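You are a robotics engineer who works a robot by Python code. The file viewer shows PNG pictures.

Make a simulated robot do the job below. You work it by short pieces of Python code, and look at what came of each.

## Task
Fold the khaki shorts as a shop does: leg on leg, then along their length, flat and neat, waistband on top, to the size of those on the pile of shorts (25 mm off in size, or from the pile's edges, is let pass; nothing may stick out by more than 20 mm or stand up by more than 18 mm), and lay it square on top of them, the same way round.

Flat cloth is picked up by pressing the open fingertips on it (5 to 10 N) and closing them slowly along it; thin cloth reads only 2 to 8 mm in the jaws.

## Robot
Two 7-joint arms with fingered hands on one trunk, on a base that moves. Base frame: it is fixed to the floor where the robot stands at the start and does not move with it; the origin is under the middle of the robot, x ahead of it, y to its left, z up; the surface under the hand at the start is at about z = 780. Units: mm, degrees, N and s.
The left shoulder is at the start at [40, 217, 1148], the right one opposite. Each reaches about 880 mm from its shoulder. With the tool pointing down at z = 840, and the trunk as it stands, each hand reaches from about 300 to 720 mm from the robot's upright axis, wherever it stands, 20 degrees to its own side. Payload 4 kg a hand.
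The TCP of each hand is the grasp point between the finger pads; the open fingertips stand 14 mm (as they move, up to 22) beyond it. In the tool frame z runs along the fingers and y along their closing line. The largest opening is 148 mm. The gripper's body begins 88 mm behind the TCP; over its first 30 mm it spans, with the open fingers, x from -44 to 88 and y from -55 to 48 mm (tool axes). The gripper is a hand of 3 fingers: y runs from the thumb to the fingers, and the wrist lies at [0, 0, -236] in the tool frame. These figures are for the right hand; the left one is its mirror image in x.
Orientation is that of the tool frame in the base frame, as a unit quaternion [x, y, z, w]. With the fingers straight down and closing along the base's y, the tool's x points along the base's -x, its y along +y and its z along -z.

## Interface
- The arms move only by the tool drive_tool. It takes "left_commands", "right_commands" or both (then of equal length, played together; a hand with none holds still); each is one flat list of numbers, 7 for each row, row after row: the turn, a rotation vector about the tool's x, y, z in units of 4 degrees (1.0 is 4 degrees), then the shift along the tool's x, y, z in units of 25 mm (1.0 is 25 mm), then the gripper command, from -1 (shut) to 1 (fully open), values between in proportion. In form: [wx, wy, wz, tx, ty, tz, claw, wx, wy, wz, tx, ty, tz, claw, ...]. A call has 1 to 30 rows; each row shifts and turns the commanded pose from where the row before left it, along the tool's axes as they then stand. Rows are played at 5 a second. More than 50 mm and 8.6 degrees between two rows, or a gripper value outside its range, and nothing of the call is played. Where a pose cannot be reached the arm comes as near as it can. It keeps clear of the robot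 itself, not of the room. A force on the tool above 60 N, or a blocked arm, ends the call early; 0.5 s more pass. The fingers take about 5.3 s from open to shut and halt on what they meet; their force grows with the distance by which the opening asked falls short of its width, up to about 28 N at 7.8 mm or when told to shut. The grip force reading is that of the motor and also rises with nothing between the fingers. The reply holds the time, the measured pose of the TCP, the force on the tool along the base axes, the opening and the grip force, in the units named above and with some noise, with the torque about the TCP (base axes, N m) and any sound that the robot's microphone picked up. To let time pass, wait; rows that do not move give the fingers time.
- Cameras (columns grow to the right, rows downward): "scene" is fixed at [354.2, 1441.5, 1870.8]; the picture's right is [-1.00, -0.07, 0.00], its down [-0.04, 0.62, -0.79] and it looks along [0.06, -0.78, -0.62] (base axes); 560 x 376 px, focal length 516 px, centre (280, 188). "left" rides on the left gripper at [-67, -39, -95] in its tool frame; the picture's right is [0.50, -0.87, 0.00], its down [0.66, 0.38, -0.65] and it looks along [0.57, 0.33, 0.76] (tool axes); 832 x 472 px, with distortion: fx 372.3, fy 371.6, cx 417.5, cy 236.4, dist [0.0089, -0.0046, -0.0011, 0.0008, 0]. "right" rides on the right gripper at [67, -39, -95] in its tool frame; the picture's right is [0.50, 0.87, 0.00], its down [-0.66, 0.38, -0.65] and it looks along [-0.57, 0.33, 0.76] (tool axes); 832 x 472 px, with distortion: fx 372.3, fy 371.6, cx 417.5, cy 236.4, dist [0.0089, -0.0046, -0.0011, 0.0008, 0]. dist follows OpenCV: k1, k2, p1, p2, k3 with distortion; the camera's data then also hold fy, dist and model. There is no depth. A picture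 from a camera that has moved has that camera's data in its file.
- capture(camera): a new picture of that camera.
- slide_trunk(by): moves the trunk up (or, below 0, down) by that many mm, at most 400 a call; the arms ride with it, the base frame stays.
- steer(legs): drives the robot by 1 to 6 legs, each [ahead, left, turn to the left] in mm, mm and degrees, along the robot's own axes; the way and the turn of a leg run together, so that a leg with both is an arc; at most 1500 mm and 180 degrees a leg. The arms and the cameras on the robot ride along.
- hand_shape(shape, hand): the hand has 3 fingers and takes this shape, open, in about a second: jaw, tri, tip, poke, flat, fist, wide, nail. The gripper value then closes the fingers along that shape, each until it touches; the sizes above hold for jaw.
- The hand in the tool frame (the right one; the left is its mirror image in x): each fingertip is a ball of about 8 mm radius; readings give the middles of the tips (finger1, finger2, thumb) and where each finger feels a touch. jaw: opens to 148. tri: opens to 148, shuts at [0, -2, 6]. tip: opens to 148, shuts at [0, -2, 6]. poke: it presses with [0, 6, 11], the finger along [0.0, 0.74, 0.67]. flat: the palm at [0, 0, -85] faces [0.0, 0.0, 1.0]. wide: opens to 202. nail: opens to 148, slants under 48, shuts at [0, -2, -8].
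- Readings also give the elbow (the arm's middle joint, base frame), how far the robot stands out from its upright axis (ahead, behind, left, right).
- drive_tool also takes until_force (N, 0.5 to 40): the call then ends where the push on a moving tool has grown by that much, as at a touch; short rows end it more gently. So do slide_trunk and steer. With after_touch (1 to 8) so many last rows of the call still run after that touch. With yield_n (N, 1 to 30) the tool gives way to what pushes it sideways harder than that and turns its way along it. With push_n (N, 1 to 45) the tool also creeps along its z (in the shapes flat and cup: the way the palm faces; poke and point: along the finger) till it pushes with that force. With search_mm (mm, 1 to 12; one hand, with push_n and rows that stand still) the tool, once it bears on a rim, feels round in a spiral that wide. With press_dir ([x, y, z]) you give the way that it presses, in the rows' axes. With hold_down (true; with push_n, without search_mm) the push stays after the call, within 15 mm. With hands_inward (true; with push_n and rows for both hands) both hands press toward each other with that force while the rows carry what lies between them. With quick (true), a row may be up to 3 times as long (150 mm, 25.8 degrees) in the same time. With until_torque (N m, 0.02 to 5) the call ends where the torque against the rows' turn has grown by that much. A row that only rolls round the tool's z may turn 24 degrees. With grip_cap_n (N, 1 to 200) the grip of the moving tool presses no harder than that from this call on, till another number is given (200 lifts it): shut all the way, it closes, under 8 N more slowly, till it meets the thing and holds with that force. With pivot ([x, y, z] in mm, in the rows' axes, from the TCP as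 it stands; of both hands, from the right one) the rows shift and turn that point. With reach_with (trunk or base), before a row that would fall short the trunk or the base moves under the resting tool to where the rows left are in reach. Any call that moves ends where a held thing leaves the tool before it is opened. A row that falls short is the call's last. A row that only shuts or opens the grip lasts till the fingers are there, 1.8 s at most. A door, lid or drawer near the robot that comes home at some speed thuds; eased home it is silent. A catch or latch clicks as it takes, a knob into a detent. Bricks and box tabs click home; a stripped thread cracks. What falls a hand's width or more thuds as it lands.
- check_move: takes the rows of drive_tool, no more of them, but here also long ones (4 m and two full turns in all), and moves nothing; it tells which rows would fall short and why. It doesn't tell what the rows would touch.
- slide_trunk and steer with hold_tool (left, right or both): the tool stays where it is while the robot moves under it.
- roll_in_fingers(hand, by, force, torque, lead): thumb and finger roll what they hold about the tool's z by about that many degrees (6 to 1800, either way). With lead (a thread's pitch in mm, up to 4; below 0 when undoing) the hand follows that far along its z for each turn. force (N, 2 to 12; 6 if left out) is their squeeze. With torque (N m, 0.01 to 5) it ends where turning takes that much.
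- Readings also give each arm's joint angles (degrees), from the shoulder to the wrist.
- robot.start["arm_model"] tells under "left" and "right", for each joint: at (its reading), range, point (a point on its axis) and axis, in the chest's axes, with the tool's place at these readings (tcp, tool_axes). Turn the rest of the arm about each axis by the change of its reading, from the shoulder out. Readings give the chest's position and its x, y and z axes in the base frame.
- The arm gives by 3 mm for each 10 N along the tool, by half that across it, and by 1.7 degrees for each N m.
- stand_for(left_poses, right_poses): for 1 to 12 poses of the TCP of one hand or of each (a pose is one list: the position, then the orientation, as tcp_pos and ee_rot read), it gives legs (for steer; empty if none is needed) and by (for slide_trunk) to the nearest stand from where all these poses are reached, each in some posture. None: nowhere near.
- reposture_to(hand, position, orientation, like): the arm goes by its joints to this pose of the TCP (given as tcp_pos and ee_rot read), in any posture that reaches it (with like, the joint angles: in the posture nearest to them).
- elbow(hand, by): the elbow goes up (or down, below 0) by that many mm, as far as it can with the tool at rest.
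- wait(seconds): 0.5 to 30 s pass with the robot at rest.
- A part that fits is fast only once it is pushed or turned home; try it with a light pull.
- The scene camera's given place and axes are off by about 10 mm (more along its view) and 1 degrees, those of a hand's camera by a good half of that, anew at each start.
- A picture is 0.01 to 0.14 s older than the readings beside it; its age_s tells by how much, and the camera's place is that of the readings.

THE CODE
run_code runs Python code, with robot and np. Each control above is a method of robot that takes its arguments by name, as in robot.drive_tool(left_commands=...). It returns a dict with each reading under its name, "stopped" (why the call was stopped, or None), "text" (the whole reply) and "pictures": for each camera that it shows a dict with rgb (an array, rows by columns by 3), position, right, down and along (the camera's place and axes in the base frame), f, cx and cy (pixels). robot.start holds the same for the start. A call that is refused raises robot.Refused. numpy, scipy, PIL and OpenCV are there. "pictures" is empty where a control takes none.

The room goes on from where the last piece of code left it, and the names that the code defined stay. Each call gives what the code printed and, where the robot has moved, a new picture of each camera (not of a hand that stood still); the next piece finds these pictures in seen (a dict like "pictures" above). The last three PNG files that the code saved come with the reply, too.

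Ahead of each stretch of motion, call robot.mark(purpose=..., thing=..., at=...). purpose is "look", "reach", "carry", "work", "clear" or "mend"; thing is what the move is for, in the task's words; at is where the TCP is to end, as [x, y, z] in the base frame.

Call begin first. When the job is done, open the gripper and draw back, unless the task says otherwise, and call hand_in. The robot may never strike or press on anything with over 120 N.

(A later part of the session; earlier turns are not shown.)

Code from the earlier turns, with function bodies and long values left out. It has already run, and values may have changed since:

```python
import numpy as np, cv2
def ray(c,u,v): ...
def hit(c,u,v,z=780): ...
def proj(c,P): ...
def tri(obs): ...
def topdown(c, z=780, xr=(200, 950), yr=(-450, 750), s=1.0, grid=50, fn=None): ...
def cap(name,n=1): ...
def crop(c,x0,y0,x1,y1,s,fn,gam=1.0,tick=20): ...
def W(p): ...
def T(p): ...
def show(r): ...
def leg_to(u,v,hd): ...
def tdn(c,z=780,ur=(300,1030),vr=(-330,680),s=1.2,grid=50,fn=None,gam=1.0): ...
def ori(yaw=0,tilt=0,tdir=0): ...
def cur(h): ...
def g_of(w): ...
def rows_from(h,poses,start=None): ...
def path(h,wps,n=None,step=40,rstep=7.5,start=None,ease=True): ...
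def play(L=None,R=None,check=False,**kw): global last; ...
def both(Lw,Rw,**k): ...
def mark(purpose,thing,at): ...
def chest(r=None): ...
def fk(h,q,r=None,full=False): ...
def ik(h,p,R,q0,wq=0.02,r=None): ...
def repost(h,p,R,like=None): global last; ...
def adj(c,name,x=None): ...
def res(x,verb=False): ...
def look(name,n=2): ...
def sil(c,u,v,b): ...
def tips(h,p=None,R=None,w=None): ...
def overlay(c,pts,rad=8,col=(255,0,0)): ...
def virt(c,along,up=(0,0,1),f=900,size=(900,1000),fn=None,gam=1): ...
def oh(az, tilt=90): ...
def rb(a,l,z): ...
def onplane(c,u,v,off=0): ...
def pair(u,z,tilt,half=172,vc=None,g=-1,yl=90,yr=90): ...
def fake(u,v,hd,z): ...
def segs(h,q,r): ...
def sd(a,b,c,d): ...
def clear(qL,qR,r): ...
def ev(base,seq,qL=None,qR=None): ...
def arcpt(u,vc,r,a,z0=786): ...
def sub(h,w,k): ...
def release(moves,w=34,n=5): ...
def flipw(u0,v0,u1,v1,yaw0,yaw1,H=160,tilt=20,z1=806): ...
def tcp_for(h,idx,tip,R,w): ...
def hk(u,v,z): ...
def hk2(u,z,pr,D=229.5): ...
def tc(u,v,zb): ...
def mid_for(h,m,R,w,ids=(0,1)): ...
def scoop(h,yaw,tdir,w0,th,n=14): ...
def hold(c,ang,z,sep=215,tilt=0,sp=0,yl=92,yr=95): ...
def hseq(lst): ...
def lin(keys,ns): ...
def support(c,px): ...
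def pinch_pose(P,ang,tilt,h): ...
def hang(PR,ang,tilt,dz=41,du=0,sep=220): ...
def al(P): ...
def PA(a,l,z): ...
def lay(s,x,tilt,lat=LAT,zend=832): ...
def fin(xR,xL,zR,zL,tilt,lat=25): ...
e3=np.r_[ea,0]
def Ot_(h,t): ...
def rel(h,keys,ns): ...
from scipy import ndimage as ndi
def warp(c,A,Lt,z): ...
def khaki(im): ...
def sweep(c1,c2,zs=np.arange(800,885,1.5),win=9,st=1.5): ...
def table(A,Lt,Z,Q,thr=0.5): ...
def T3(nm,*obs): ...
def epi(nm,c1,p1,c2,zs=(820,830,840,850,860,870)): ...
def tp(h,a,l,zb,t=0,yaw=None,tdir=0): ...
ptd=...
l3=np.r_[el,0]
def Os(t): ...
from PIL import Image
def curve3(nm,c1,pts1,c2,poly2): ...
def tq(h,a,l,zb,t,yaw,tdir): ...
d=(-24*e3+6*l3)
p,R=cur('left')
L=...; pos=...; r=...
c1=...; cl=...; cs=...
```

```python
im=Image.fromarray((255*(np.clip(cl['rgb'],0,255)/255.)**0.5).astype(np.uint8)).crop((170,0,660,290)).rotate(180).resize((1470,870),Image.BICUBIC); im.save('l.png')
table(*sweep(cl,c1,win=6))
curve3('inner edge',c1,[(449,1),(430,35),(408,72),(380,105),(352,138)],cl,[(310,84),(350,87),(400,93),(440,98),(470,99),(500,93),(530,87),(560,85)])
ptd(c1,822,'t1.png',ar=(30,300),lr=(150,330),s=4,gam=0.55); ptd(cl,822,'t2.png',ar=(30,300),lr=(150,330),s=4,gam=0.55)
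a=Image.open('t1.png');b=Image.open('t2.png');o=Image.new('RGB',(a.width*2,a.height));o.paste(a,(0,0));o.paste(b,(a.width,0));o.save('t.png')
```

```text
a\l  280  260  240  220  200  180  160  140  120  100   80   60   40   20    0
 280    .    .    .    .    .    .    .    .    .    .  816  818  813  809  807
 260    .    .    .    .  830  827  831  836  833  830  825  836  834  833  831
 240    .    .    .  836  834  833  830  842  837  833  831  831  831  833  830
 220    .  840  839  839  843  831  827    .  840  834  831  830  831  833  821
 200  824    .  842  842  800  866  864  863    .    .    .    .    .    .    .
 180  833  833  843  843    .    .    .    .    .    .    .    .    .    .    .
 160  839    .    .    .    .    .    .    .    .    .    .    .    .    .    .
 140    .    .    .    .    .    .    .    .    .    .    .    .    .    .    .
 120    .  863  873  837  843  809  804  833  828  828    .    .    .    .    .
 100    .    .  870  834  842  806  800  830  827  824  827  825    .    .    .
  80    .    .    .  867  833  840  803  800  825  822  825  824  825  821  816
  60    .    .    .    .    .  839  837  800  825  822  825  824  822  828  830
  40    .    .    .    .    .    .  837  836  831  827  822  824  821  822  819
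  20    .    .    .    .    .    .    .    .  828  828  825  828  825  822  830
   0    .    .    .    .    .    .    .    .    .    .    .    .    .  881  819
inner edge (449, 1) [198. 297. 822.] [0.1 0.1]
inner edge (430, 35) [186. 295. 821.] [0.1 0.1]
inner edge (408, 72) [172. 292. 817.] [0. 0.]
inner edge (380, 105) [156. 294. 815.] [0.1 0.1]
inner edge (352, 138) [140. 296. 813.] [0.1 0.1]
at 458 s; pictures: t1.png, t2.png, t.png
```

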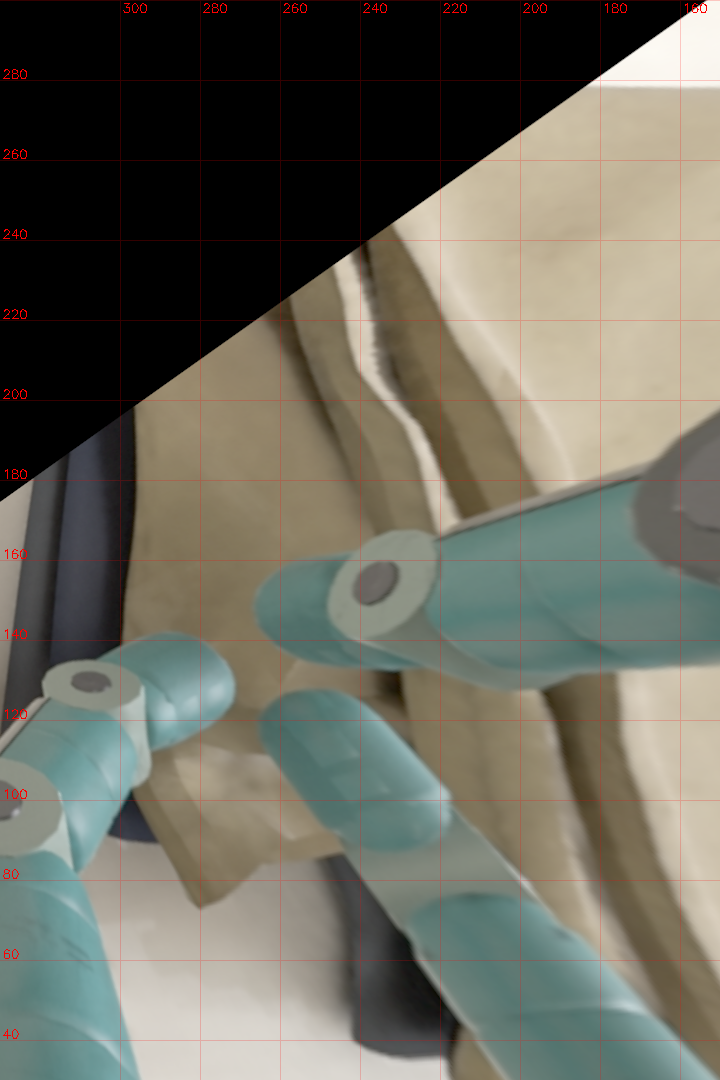

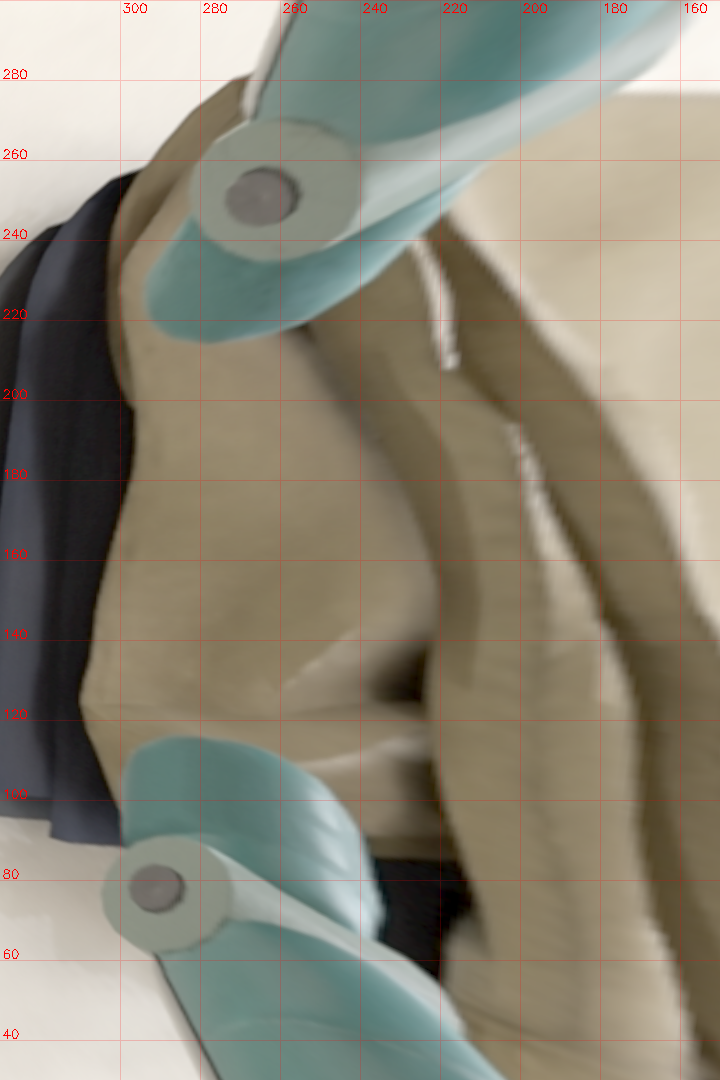

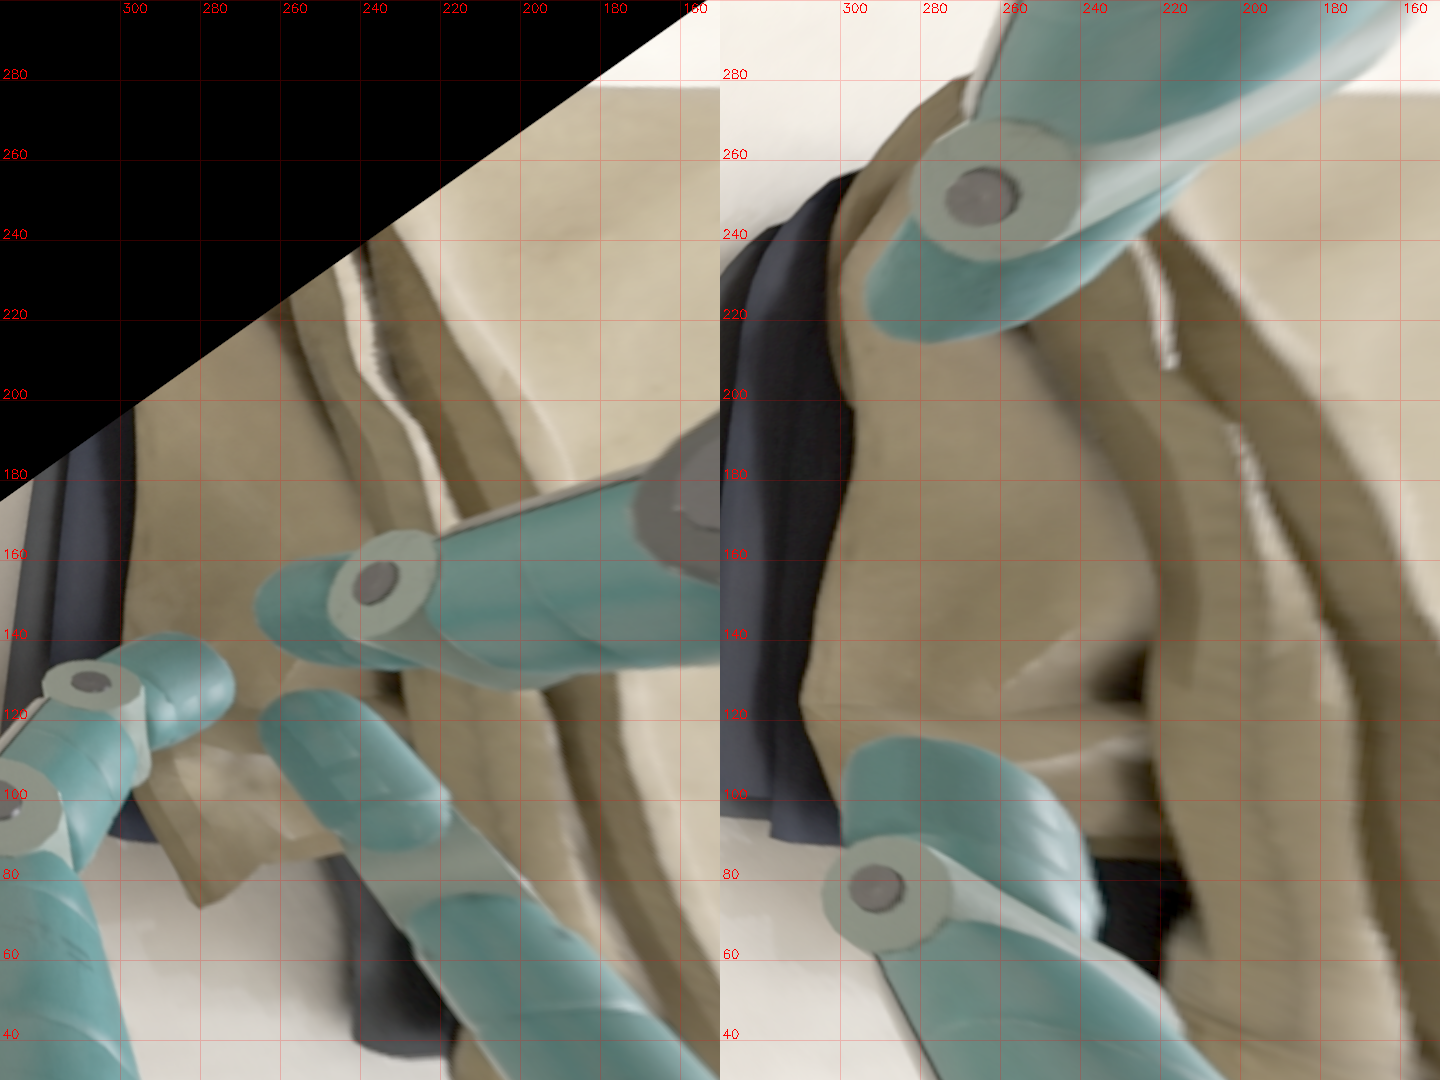

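```python
cside=cl
tgt=PA(120,235,935)
L=path('left',[(PA(150,300,915),None,None),(tgt,Ot_('left',6),g_of(70))],n=10)
L=path('left',[(tgt,Ot_('left',6),g_of(70))],n=9)
r=play(L=L,check=True)
print(min(min(t[2] for t in tips('left',p,R,70)) for p,R,g in L))
if 'every row' in r['text']:
    mark('reach','khaki shorts: waist half',tgt)
    play(L=L)
    cl=look('left',5); cs=look('scene',8); cr=look('right',5)
    crop(cs,155,155,275,255,9,'c.png',gam=0.6,tick=10)
    ptd(cl,828,'t1.png',gam=0.7); ptd(cr,828,'t2.png',gam=0.7)
    table(*sweep(cl,cr,win=6)); table(*sweep(cl,cside,win=6))
```

```text
every row is in reach
left fingertips at the last pose, as now bent (base frame): [[580.0, 272.0, 927.0], [609.0, 204.0, 927.0], [653.0, 263.0, 934.0]]
870.7746711662073
left uvz [655.5  78.5 935.3] z [ 0.1   0.02 -0.99] y [-0.99 -0.14 -0.1 ] F [-1.1  0.1  0.3] w 70.5 g 0.2 q [99.1, 3.4, -106.9, 61.1, -106.0, 91.4, 23.7]
right uvz [ 614.3 -146.   930.7] z [ 0. -0. -1.] y [-0.98 -0.17  0.  ] F [-0.7 -0.8  0.5] w 69.9 g 0.1 q [101.3, 38.5, -106.0, 96.4, -111.4, 95.9, 30.2]
t 460.8 stopped None base [ 57.9 -62.1] 27.8 chest z 1161.5
a\l  280  260  240  220  200  180  160  140  120  100   80   60   40   20    0
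 280    .    .    .    .    .    .    .    .    .    .    .    .    .    .    .
 260    .    .    .    .    .    .    .    .    .    .    .    .    .    .    .
 240    .    .    .    .    .    .    .    .    .    .    .    .    .    .    .
 220    .    .    .  833  833    .  830    .    .    .    .    .    .    .    .
 200    .    .    .    .  876    .    .    .    .    .    .    .    .    .    .
 180    .    .    .    .    .    .    .    .    .  830  828    .    .    .    .
 160    .    .    .    .    .    .    .  830  830  828  830  830  830    .    .
 140    .    .    .    .    .    .    .    .  830  830  830  830  828    .    .
 120    .  831    .    .    .    .    .    .    .  830  830  828  828  827    .
 100    .  830    .    .  848  846    .    .    .    .    .  825  827  827    .
  80  824    .    .    .  830  845    .    .  884    .    .  824  825  827    .
  60  803    .    .    .  827  843  842  828    .    .    .  824  824  825    .
  40    .    .    .  812  824  843    .  833    .    .    .  863  822  828    .
  20    .    .    .    .  830  833  833  831  828  837    .    .    .    .    .
   0    .    .    .    .    .  806    .    .    .  815    .    .    .    .    .
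a\l  280  260  240  220  200  180  160  140  120  100   80   60   40   20    0
 280    .    .    .    .    .    .    .    .    .  812  804    .    .    .    .
 260    .    .    .    .    .  830  831    .    .    .    .    .    .    .    .
 240    .    .    .    .  833  833  831    .    .    .    .    .    .    .    .
 220    .    .    .  819  869  839  827    .    .    .    .    .  827  825    .
 200    .    .    .  845  867    .    .    .    .    .  876  828  828  831    .
 180    .    .  825  846  801    .    .    .  848  827  828  827  827  830    .
 160    .  839  843  848  806  806  863  828  827  827  827  827  827  828  803
 140    .    .    .  848  830    .    .    .  827  828  828  828  827  827  804
 120    .  827  827    .  843  825    .  831  827  828  828  827  827  827    .
 100    .    .    .  834  861  822  858  857  825  825  827  825  825  827    .
  80    .    .  854  852  834  840  840    .  825  824  843  824  824  828    .
  60    .    .    .    .  831  840  840  816    .    .    .  822  822  827  800
  40    .    .    .    .  830  830  839  813    .    .    .    .  822  828    .
  20    .    .    .    .    .  827    .  812  812    .    .    .    .  830    .
   0    .    .    .    .    .    .    .    .    .    .  815    .    .    .    .
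at 461 s; pictures: scene, left, c.png, t1.png, t2.png
```

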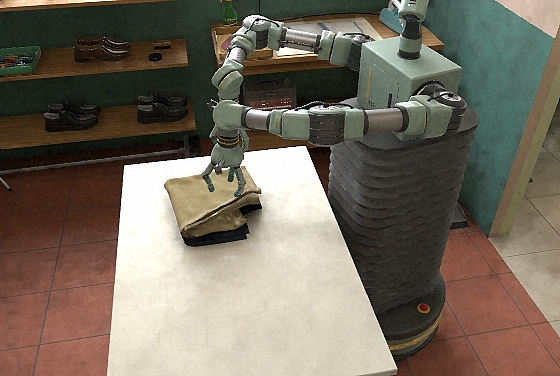

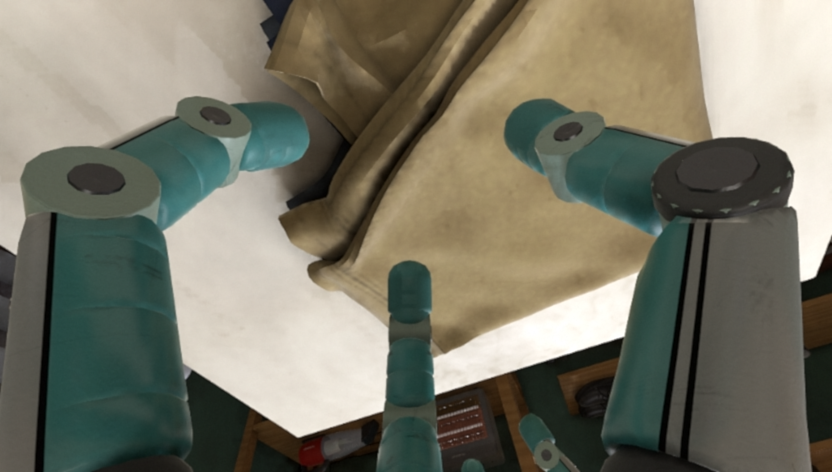

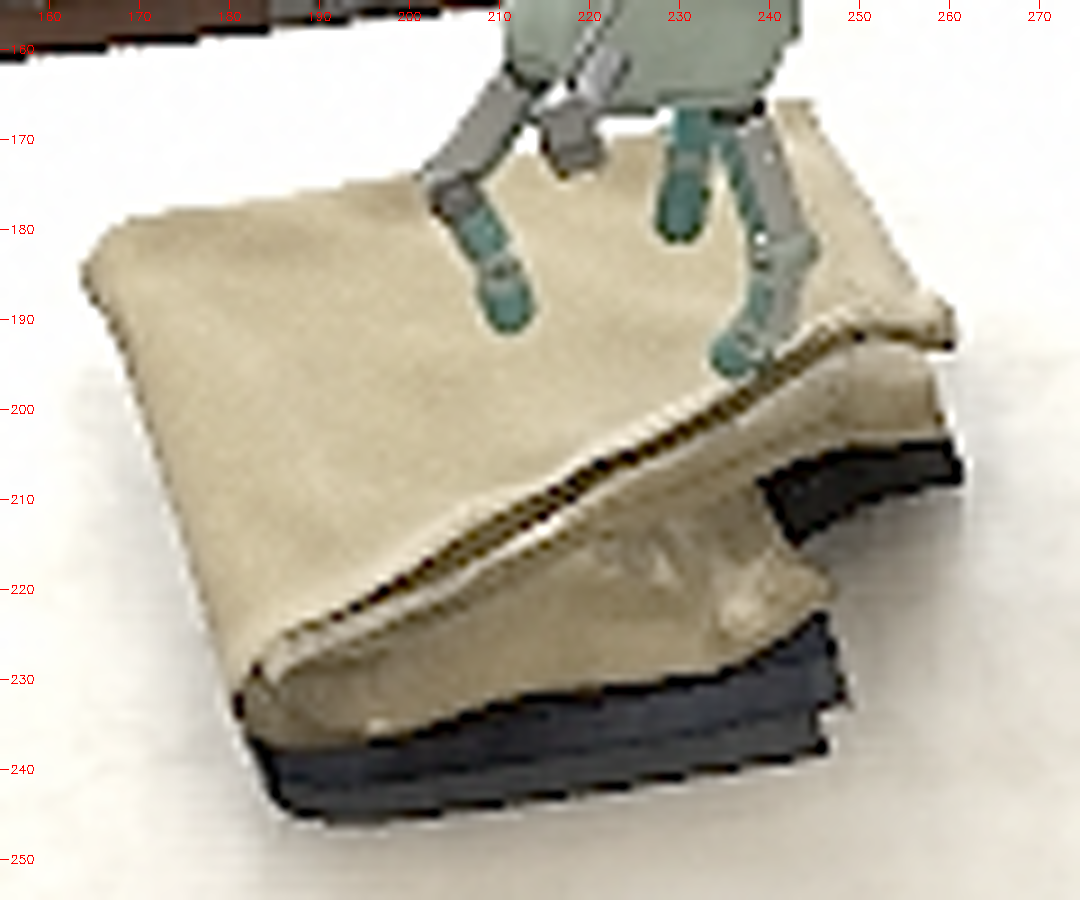

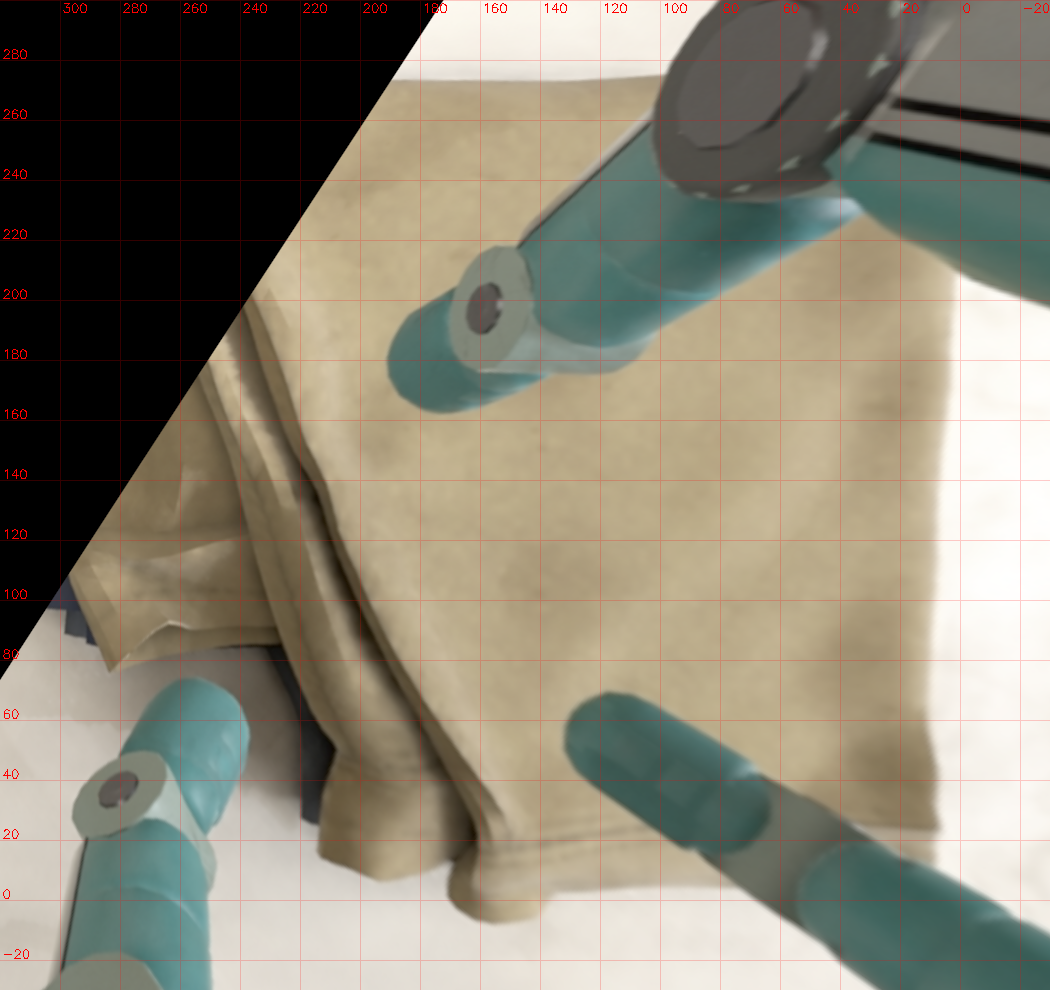

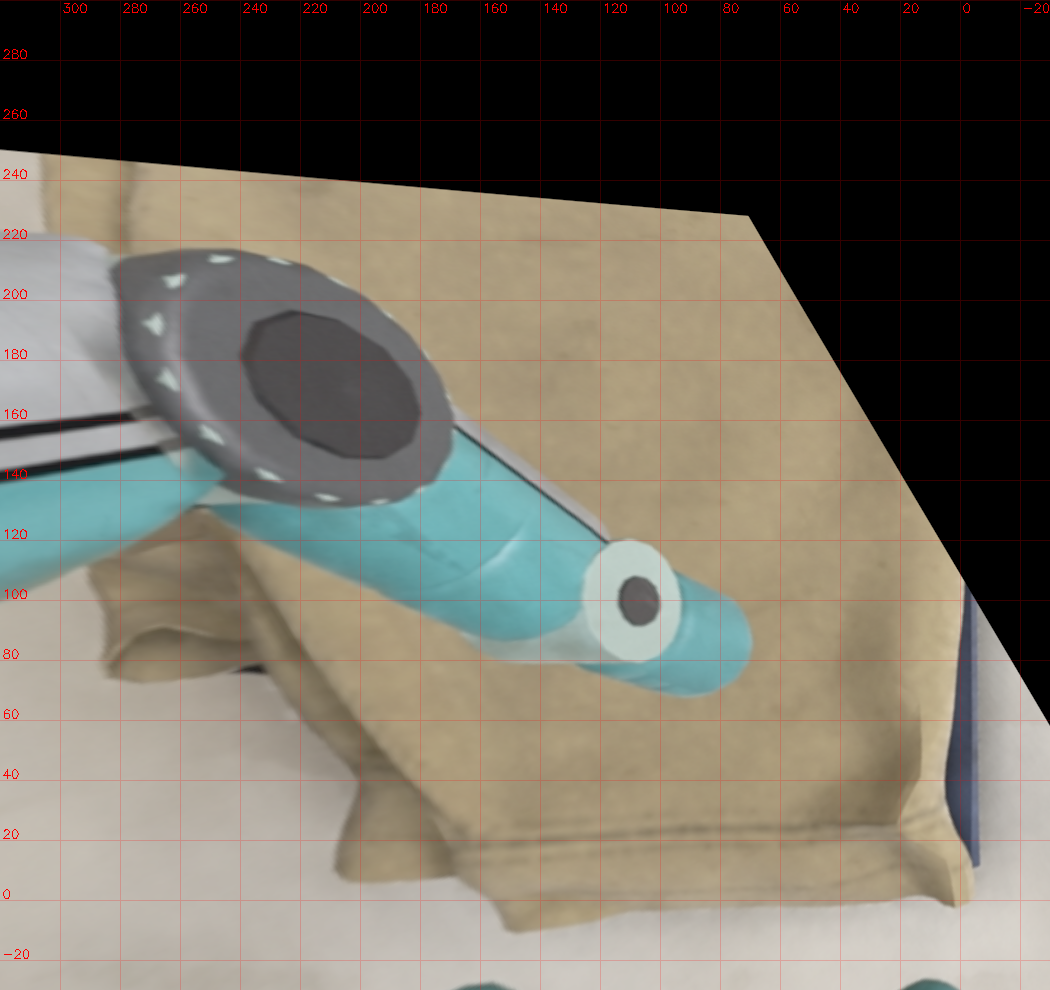

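```python
def mv(cams,ar=(0,290),lr=(130,315),zs=np.arange(806,866,1.0),win=4,st=1.25,hp=4):
    A,Lt=np.meshgrid(np.arange(ar[1],ar[0],-st),np.arange(lr[1],lr[0],-st),indexing='ij'); S=[];N=[]
    for z in zs:
        f=[];ms=[]
        for c in cams:
            im=warp(c,A,Lt,z); m=ndi.binary_erosion(khaki(im),iterations=2).astype(np.float32); g=np.log(im.sum(-1)+10)
            lo=ndi.gaussian_filter(g*m,hp)/(ndi.gaussian_filter(m,hp)+1e-6); f.append(np.clip((ndi.gaussian_filter(g,0.8)-lo),-.03,.03)*m); ms.append(m)
        s=0;n=0
        for i in range(len(cams)):
            for j in range(i):
                m=ms[i]*ms[j]; G=lambda x: ndi.gaussian_filter(x*m,win)
                s=s+m*G(f[i]*f[j])/np.sqrt(G(f[i]**2)*G(f[j]**2)+1e-12); n=n+m
        S.append(s/(n+0.3))
    S=np.array(S); return A,Lt,zs[S.argmax(0)],S.max(0)
def hmap(A,Lt,Z,Q,fn,thr=0.45,z0=810,z1=855,s=4):
    col=cv2.applyColorMap(np.clip((Z-z0)/(z1-z0)*255,0,255).astype(np.uint8),cv2.COLORMAP_TURBO)[...,::-1].copy(); col[Q<thr]=0
    st=A[0,0]-A[1,0]; o=cv2.resize(col,None,fx=s,fy=s,interpolation=cv2.INTER_NEAREST)
    for a in range(0,300,15):
        for l in range(0,320,15):
            i=int(round((A[0,0]-a)/st)); j=int(round((Lt[0,0]-l)/st))
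            if 0<=i<A.shape[0] and 0<=j<A.shape[1] and Q[i,j]>thr: cv2.putText(o,'%d'%(Z[i,j]-800),(j*s-9,i*s+4),0,0.42,(255,255,255),1)
    for x in range(0,320,30):
        cv2.putText(o,str(x),(0,int((A[0,0]-x)/st*s)+4),0,0.45,(255,0,255),1); cv2.putText(o,str(x),(int((Lt[0,0]-x)/st*s)-12,12),0,0.45,(255,0,255),1)
    Image.fromarray(o).save(fn)
print([al(c['position']) for c in (c1,cside,cl,cr)])
hmap(*mv([c1,cside,cl,cr]),'h.png')
im=Image.fromarray((255*(np.clip(cside['rgb'],0,255)/255.)**0.5).astype(np.uint8)).crop((170,0,660,290)).rotate(180).resize((1470,870),Image.BICUBIC); im.save('l.png')
crop(cl,250,0,560,310,3.5,'l2.png',gam=0.6,tick=20)
```

```text
[array([168., 372., 947.]), array([161., 439., 928.]), array([ 152.,  295., 1035.]), array([  84.,  -47., 1025.])]
at 461 s; pictures: h.png, l.png, l2.png
```

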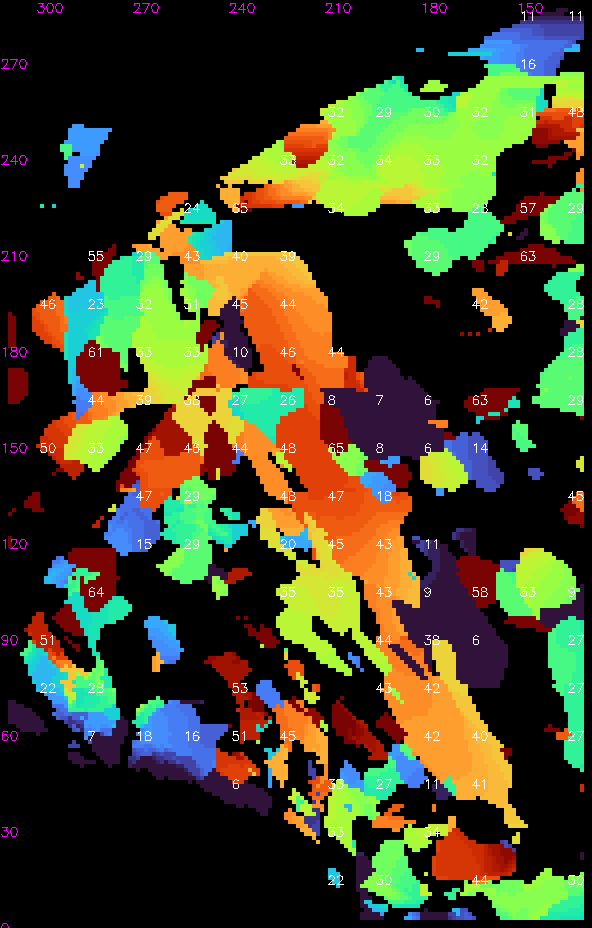

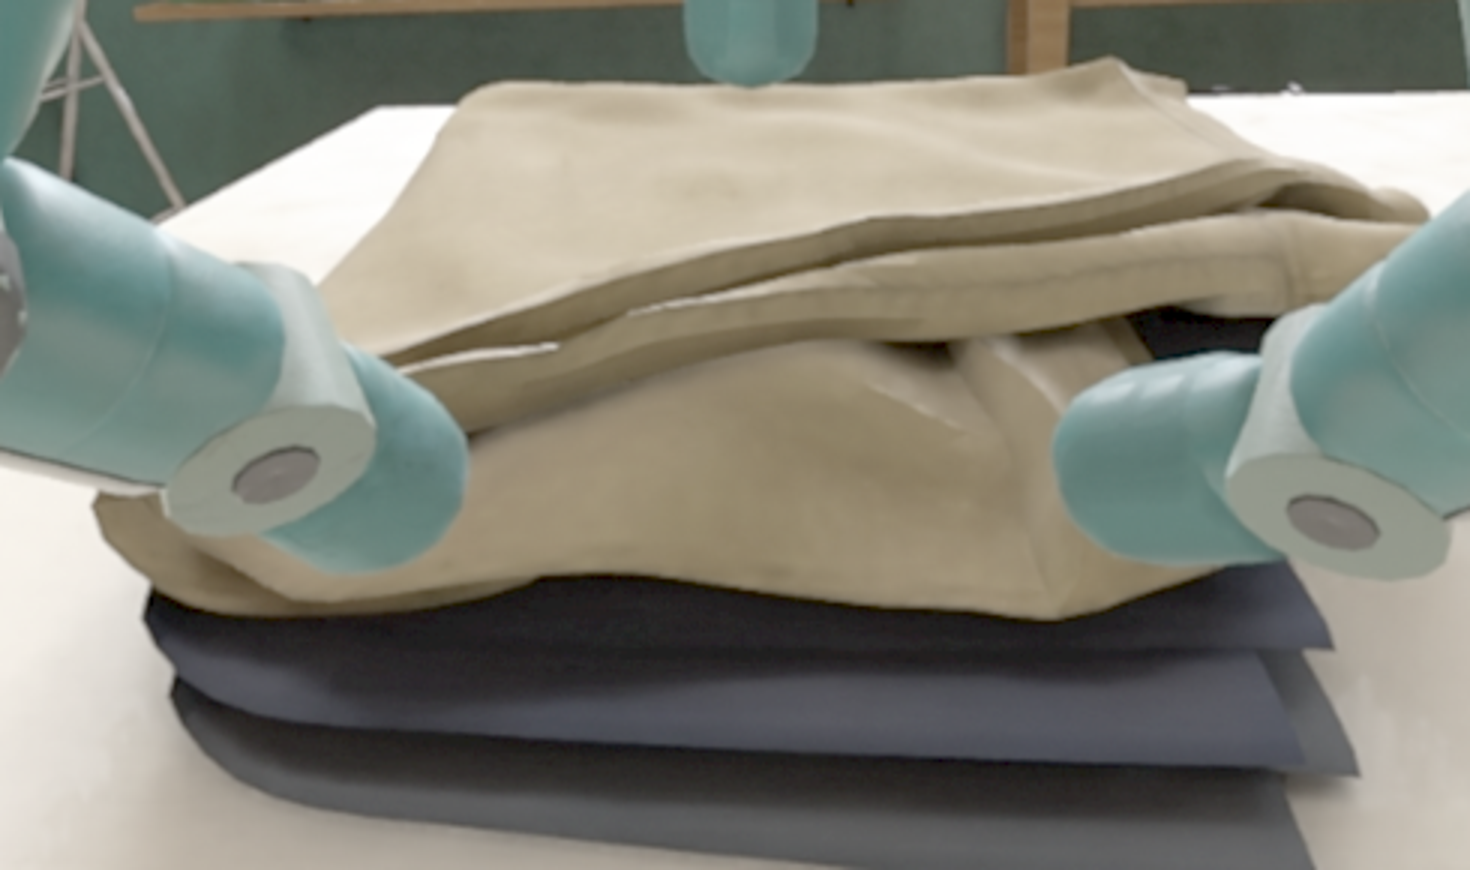

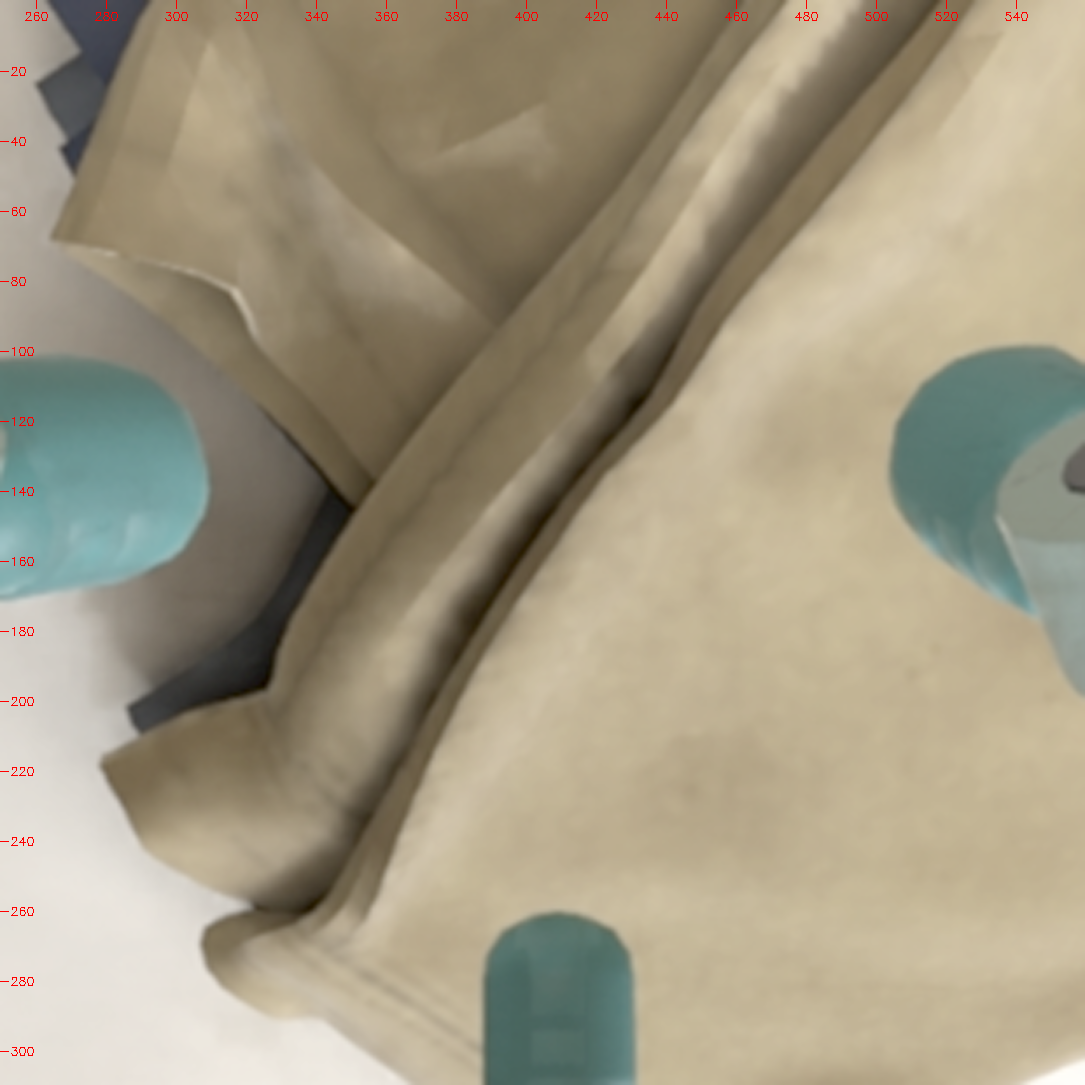

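```python
A0=tq('left',205,275,885,24,68,-35); A=tq('left',222,276,842,29,60,-45); B=tq('left',219,275,820,29,60,-45)
L=path('left',[(A0[0],A0[1],-1),A],n=13); L=[(p,R,-1) for p,R,g in L]
L+=path('left',[B],n=4,start=A[:2]); L=[(p,R,-1) for p,R,g in L]
S=[tq('left',198,267,819.5,29,60,-45),tq('left',170,261,819,29,60,-45),tq('left',150,260,819,29,60,-45)]
L2=[(p,R,-1) for p,R,g in path('left',S,n=10,start=B[:2])]
r=play(L=L+L2,check=True)
if 'every row' in r['text']:
    mark('mend','khaki shorts: slack in the outer leg',S[-1][0])
    play(L=L); print([al(t) for t in tips('left')])
    ca=look('left',2)
    play(L=L2); print([al(t) for t in tips('left')])
    cl=look('left',4); cs=look('scene',6)
    crop(ca,0,0,832,472,1.5,'l1.png',gam=0.6,tick=40)
    crop(cl,0,0,832,472,1.5,'l.png',gam=0.6,tick=40)
    crop(cs,155,155,275,255,9,'c.png',gam=0.6,tick=10)
```

```text
every row is in reach
left fingertips at the last pose, as now bent (base frame): [[617.0, 319.0, 814.0], [608.0, 246.0, 824.0], [669.0, 280.0, 849.0]]
left uvz [746.  137.  835.3] z [ 0.39 -0.28 -0.87] y [-0.84  0.28 -0.47] F [0.3 0.2 0.5] w 0.0 g 27.7 q [80.6, 11.3, -94.8, 47.2, -100.5, 59.1, -16.3]
right uvz [ 614.1 -145.8  930.8] z [ 0. -0. -1.] y [-0.98 -0.17  0.  ] F [-0.3 -0.7  0.3] w 69.9 g 0.1 q [101.3, 38.5, -106.0, 96.5, -111.4, 95.9, 30.2]
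t 464.6 stopped None base [ 57.9 -62.1] 27.8 chest z 1161.5
[array([221., 279., 827.]), array([215., 271., 827.]), array([223., 272., 832.])]
left uvz [678.8 109.9 833.6] z [ 0.4  -0.28 -0.87] y [-0.84  0.27 -0.47] F [1.3 0.7 0.8] w 0.0 g 27.5 q [82.3, 20.8, -99.5, 76.2, -114.9, 55.2, 11.8]
right uvz [ 614.1 -145.7  930.8] z [ 0. -0. -1.] y [-0.98 -0.17  0.  ] F [-0.3 -1.5  0.5] w 69.9 g 0.1 q [101.2, 38.5, -106.0, 96.4, -111.4, 95.9, 30.2]
t 467.3 stopped None base [ 57.9 -62.1] 27.8 chest z 1161.5
[array([150., 264., 825.]), array([145., 256., 825.]), array([153., 257., 830.])]
at 467 s; pictures: scene, left, l1.png, l.png, c.png
```

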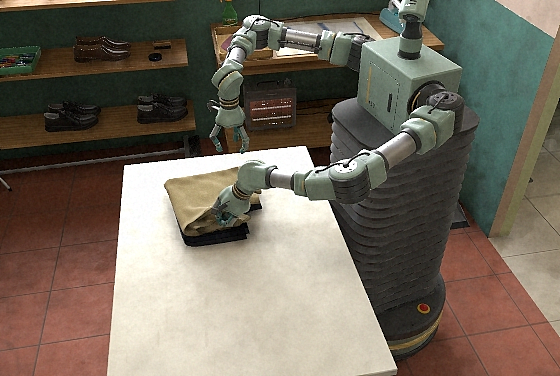

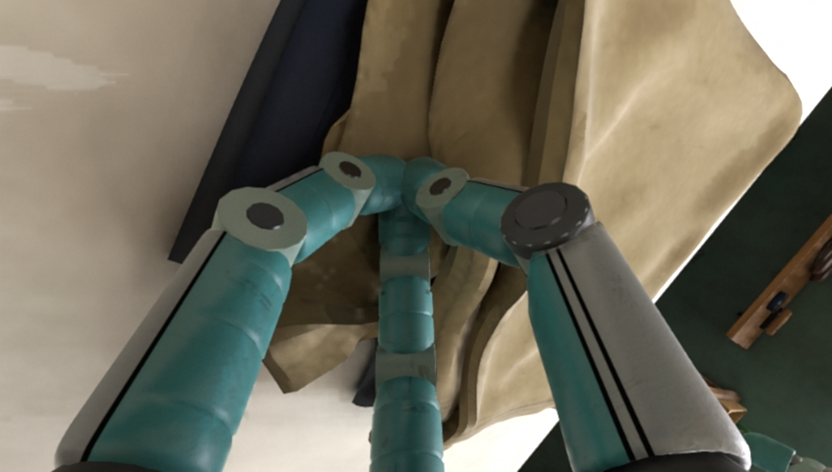

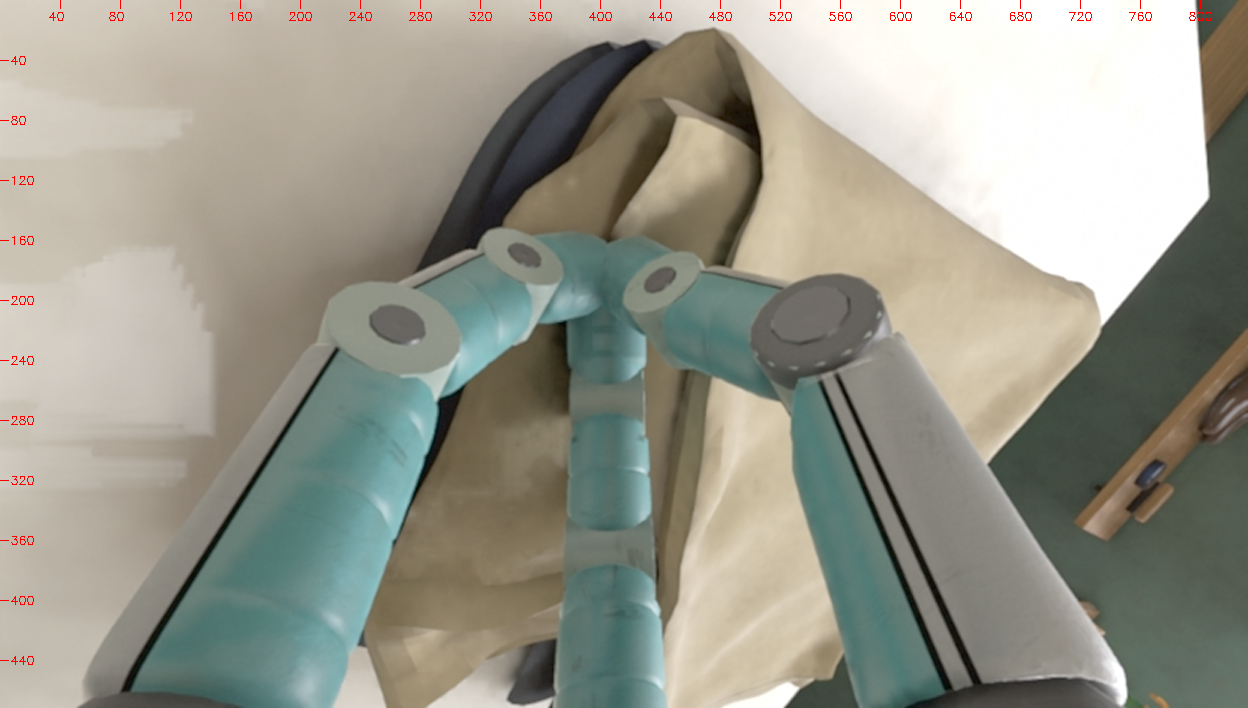

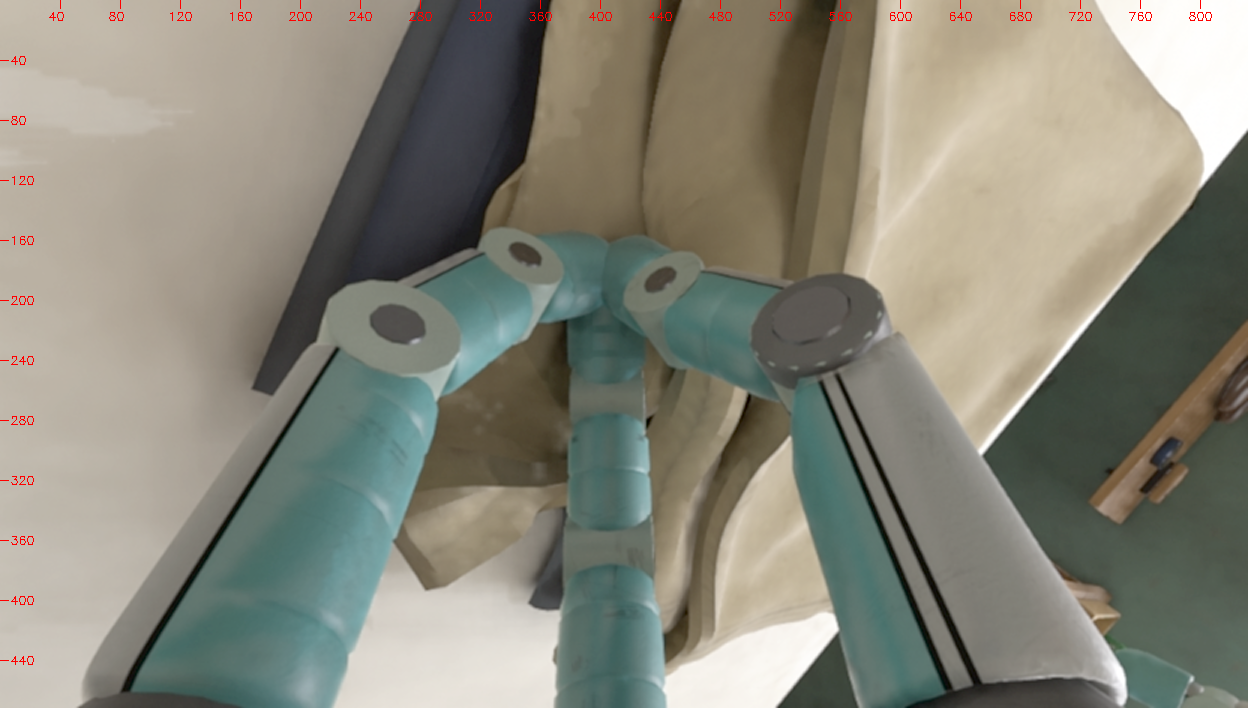

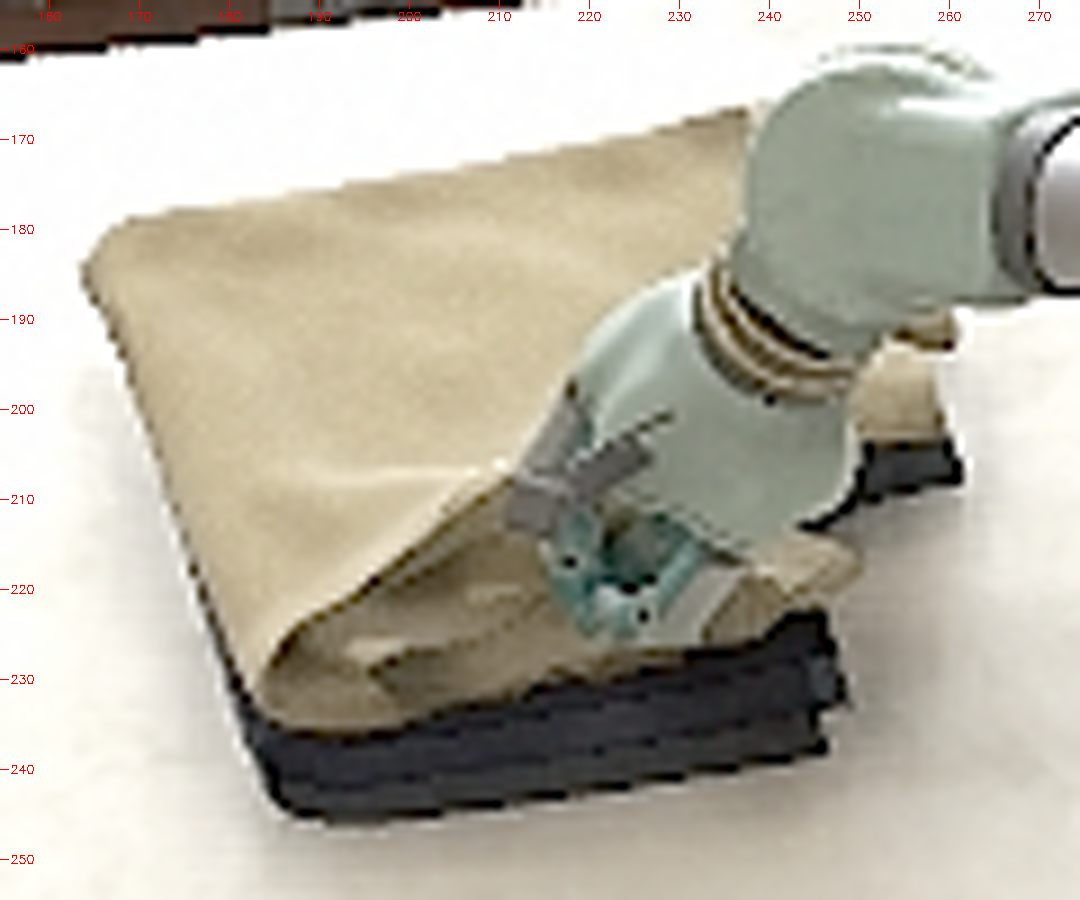

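```python
cl=look('left',5); cs=look('scene',8); cr=look('right',4)
crop(cl,300,0,680,260,3.5,'l.png',gam=0.55,tick=20)
crop(cs,170,195,240,245,16,'c.png',gam=0.55,tick=5)
ptd(cr,828,'t2.png',gam=0.7)
```

```text
at 467 s; pictures: l.png, c.png, t2.png
```

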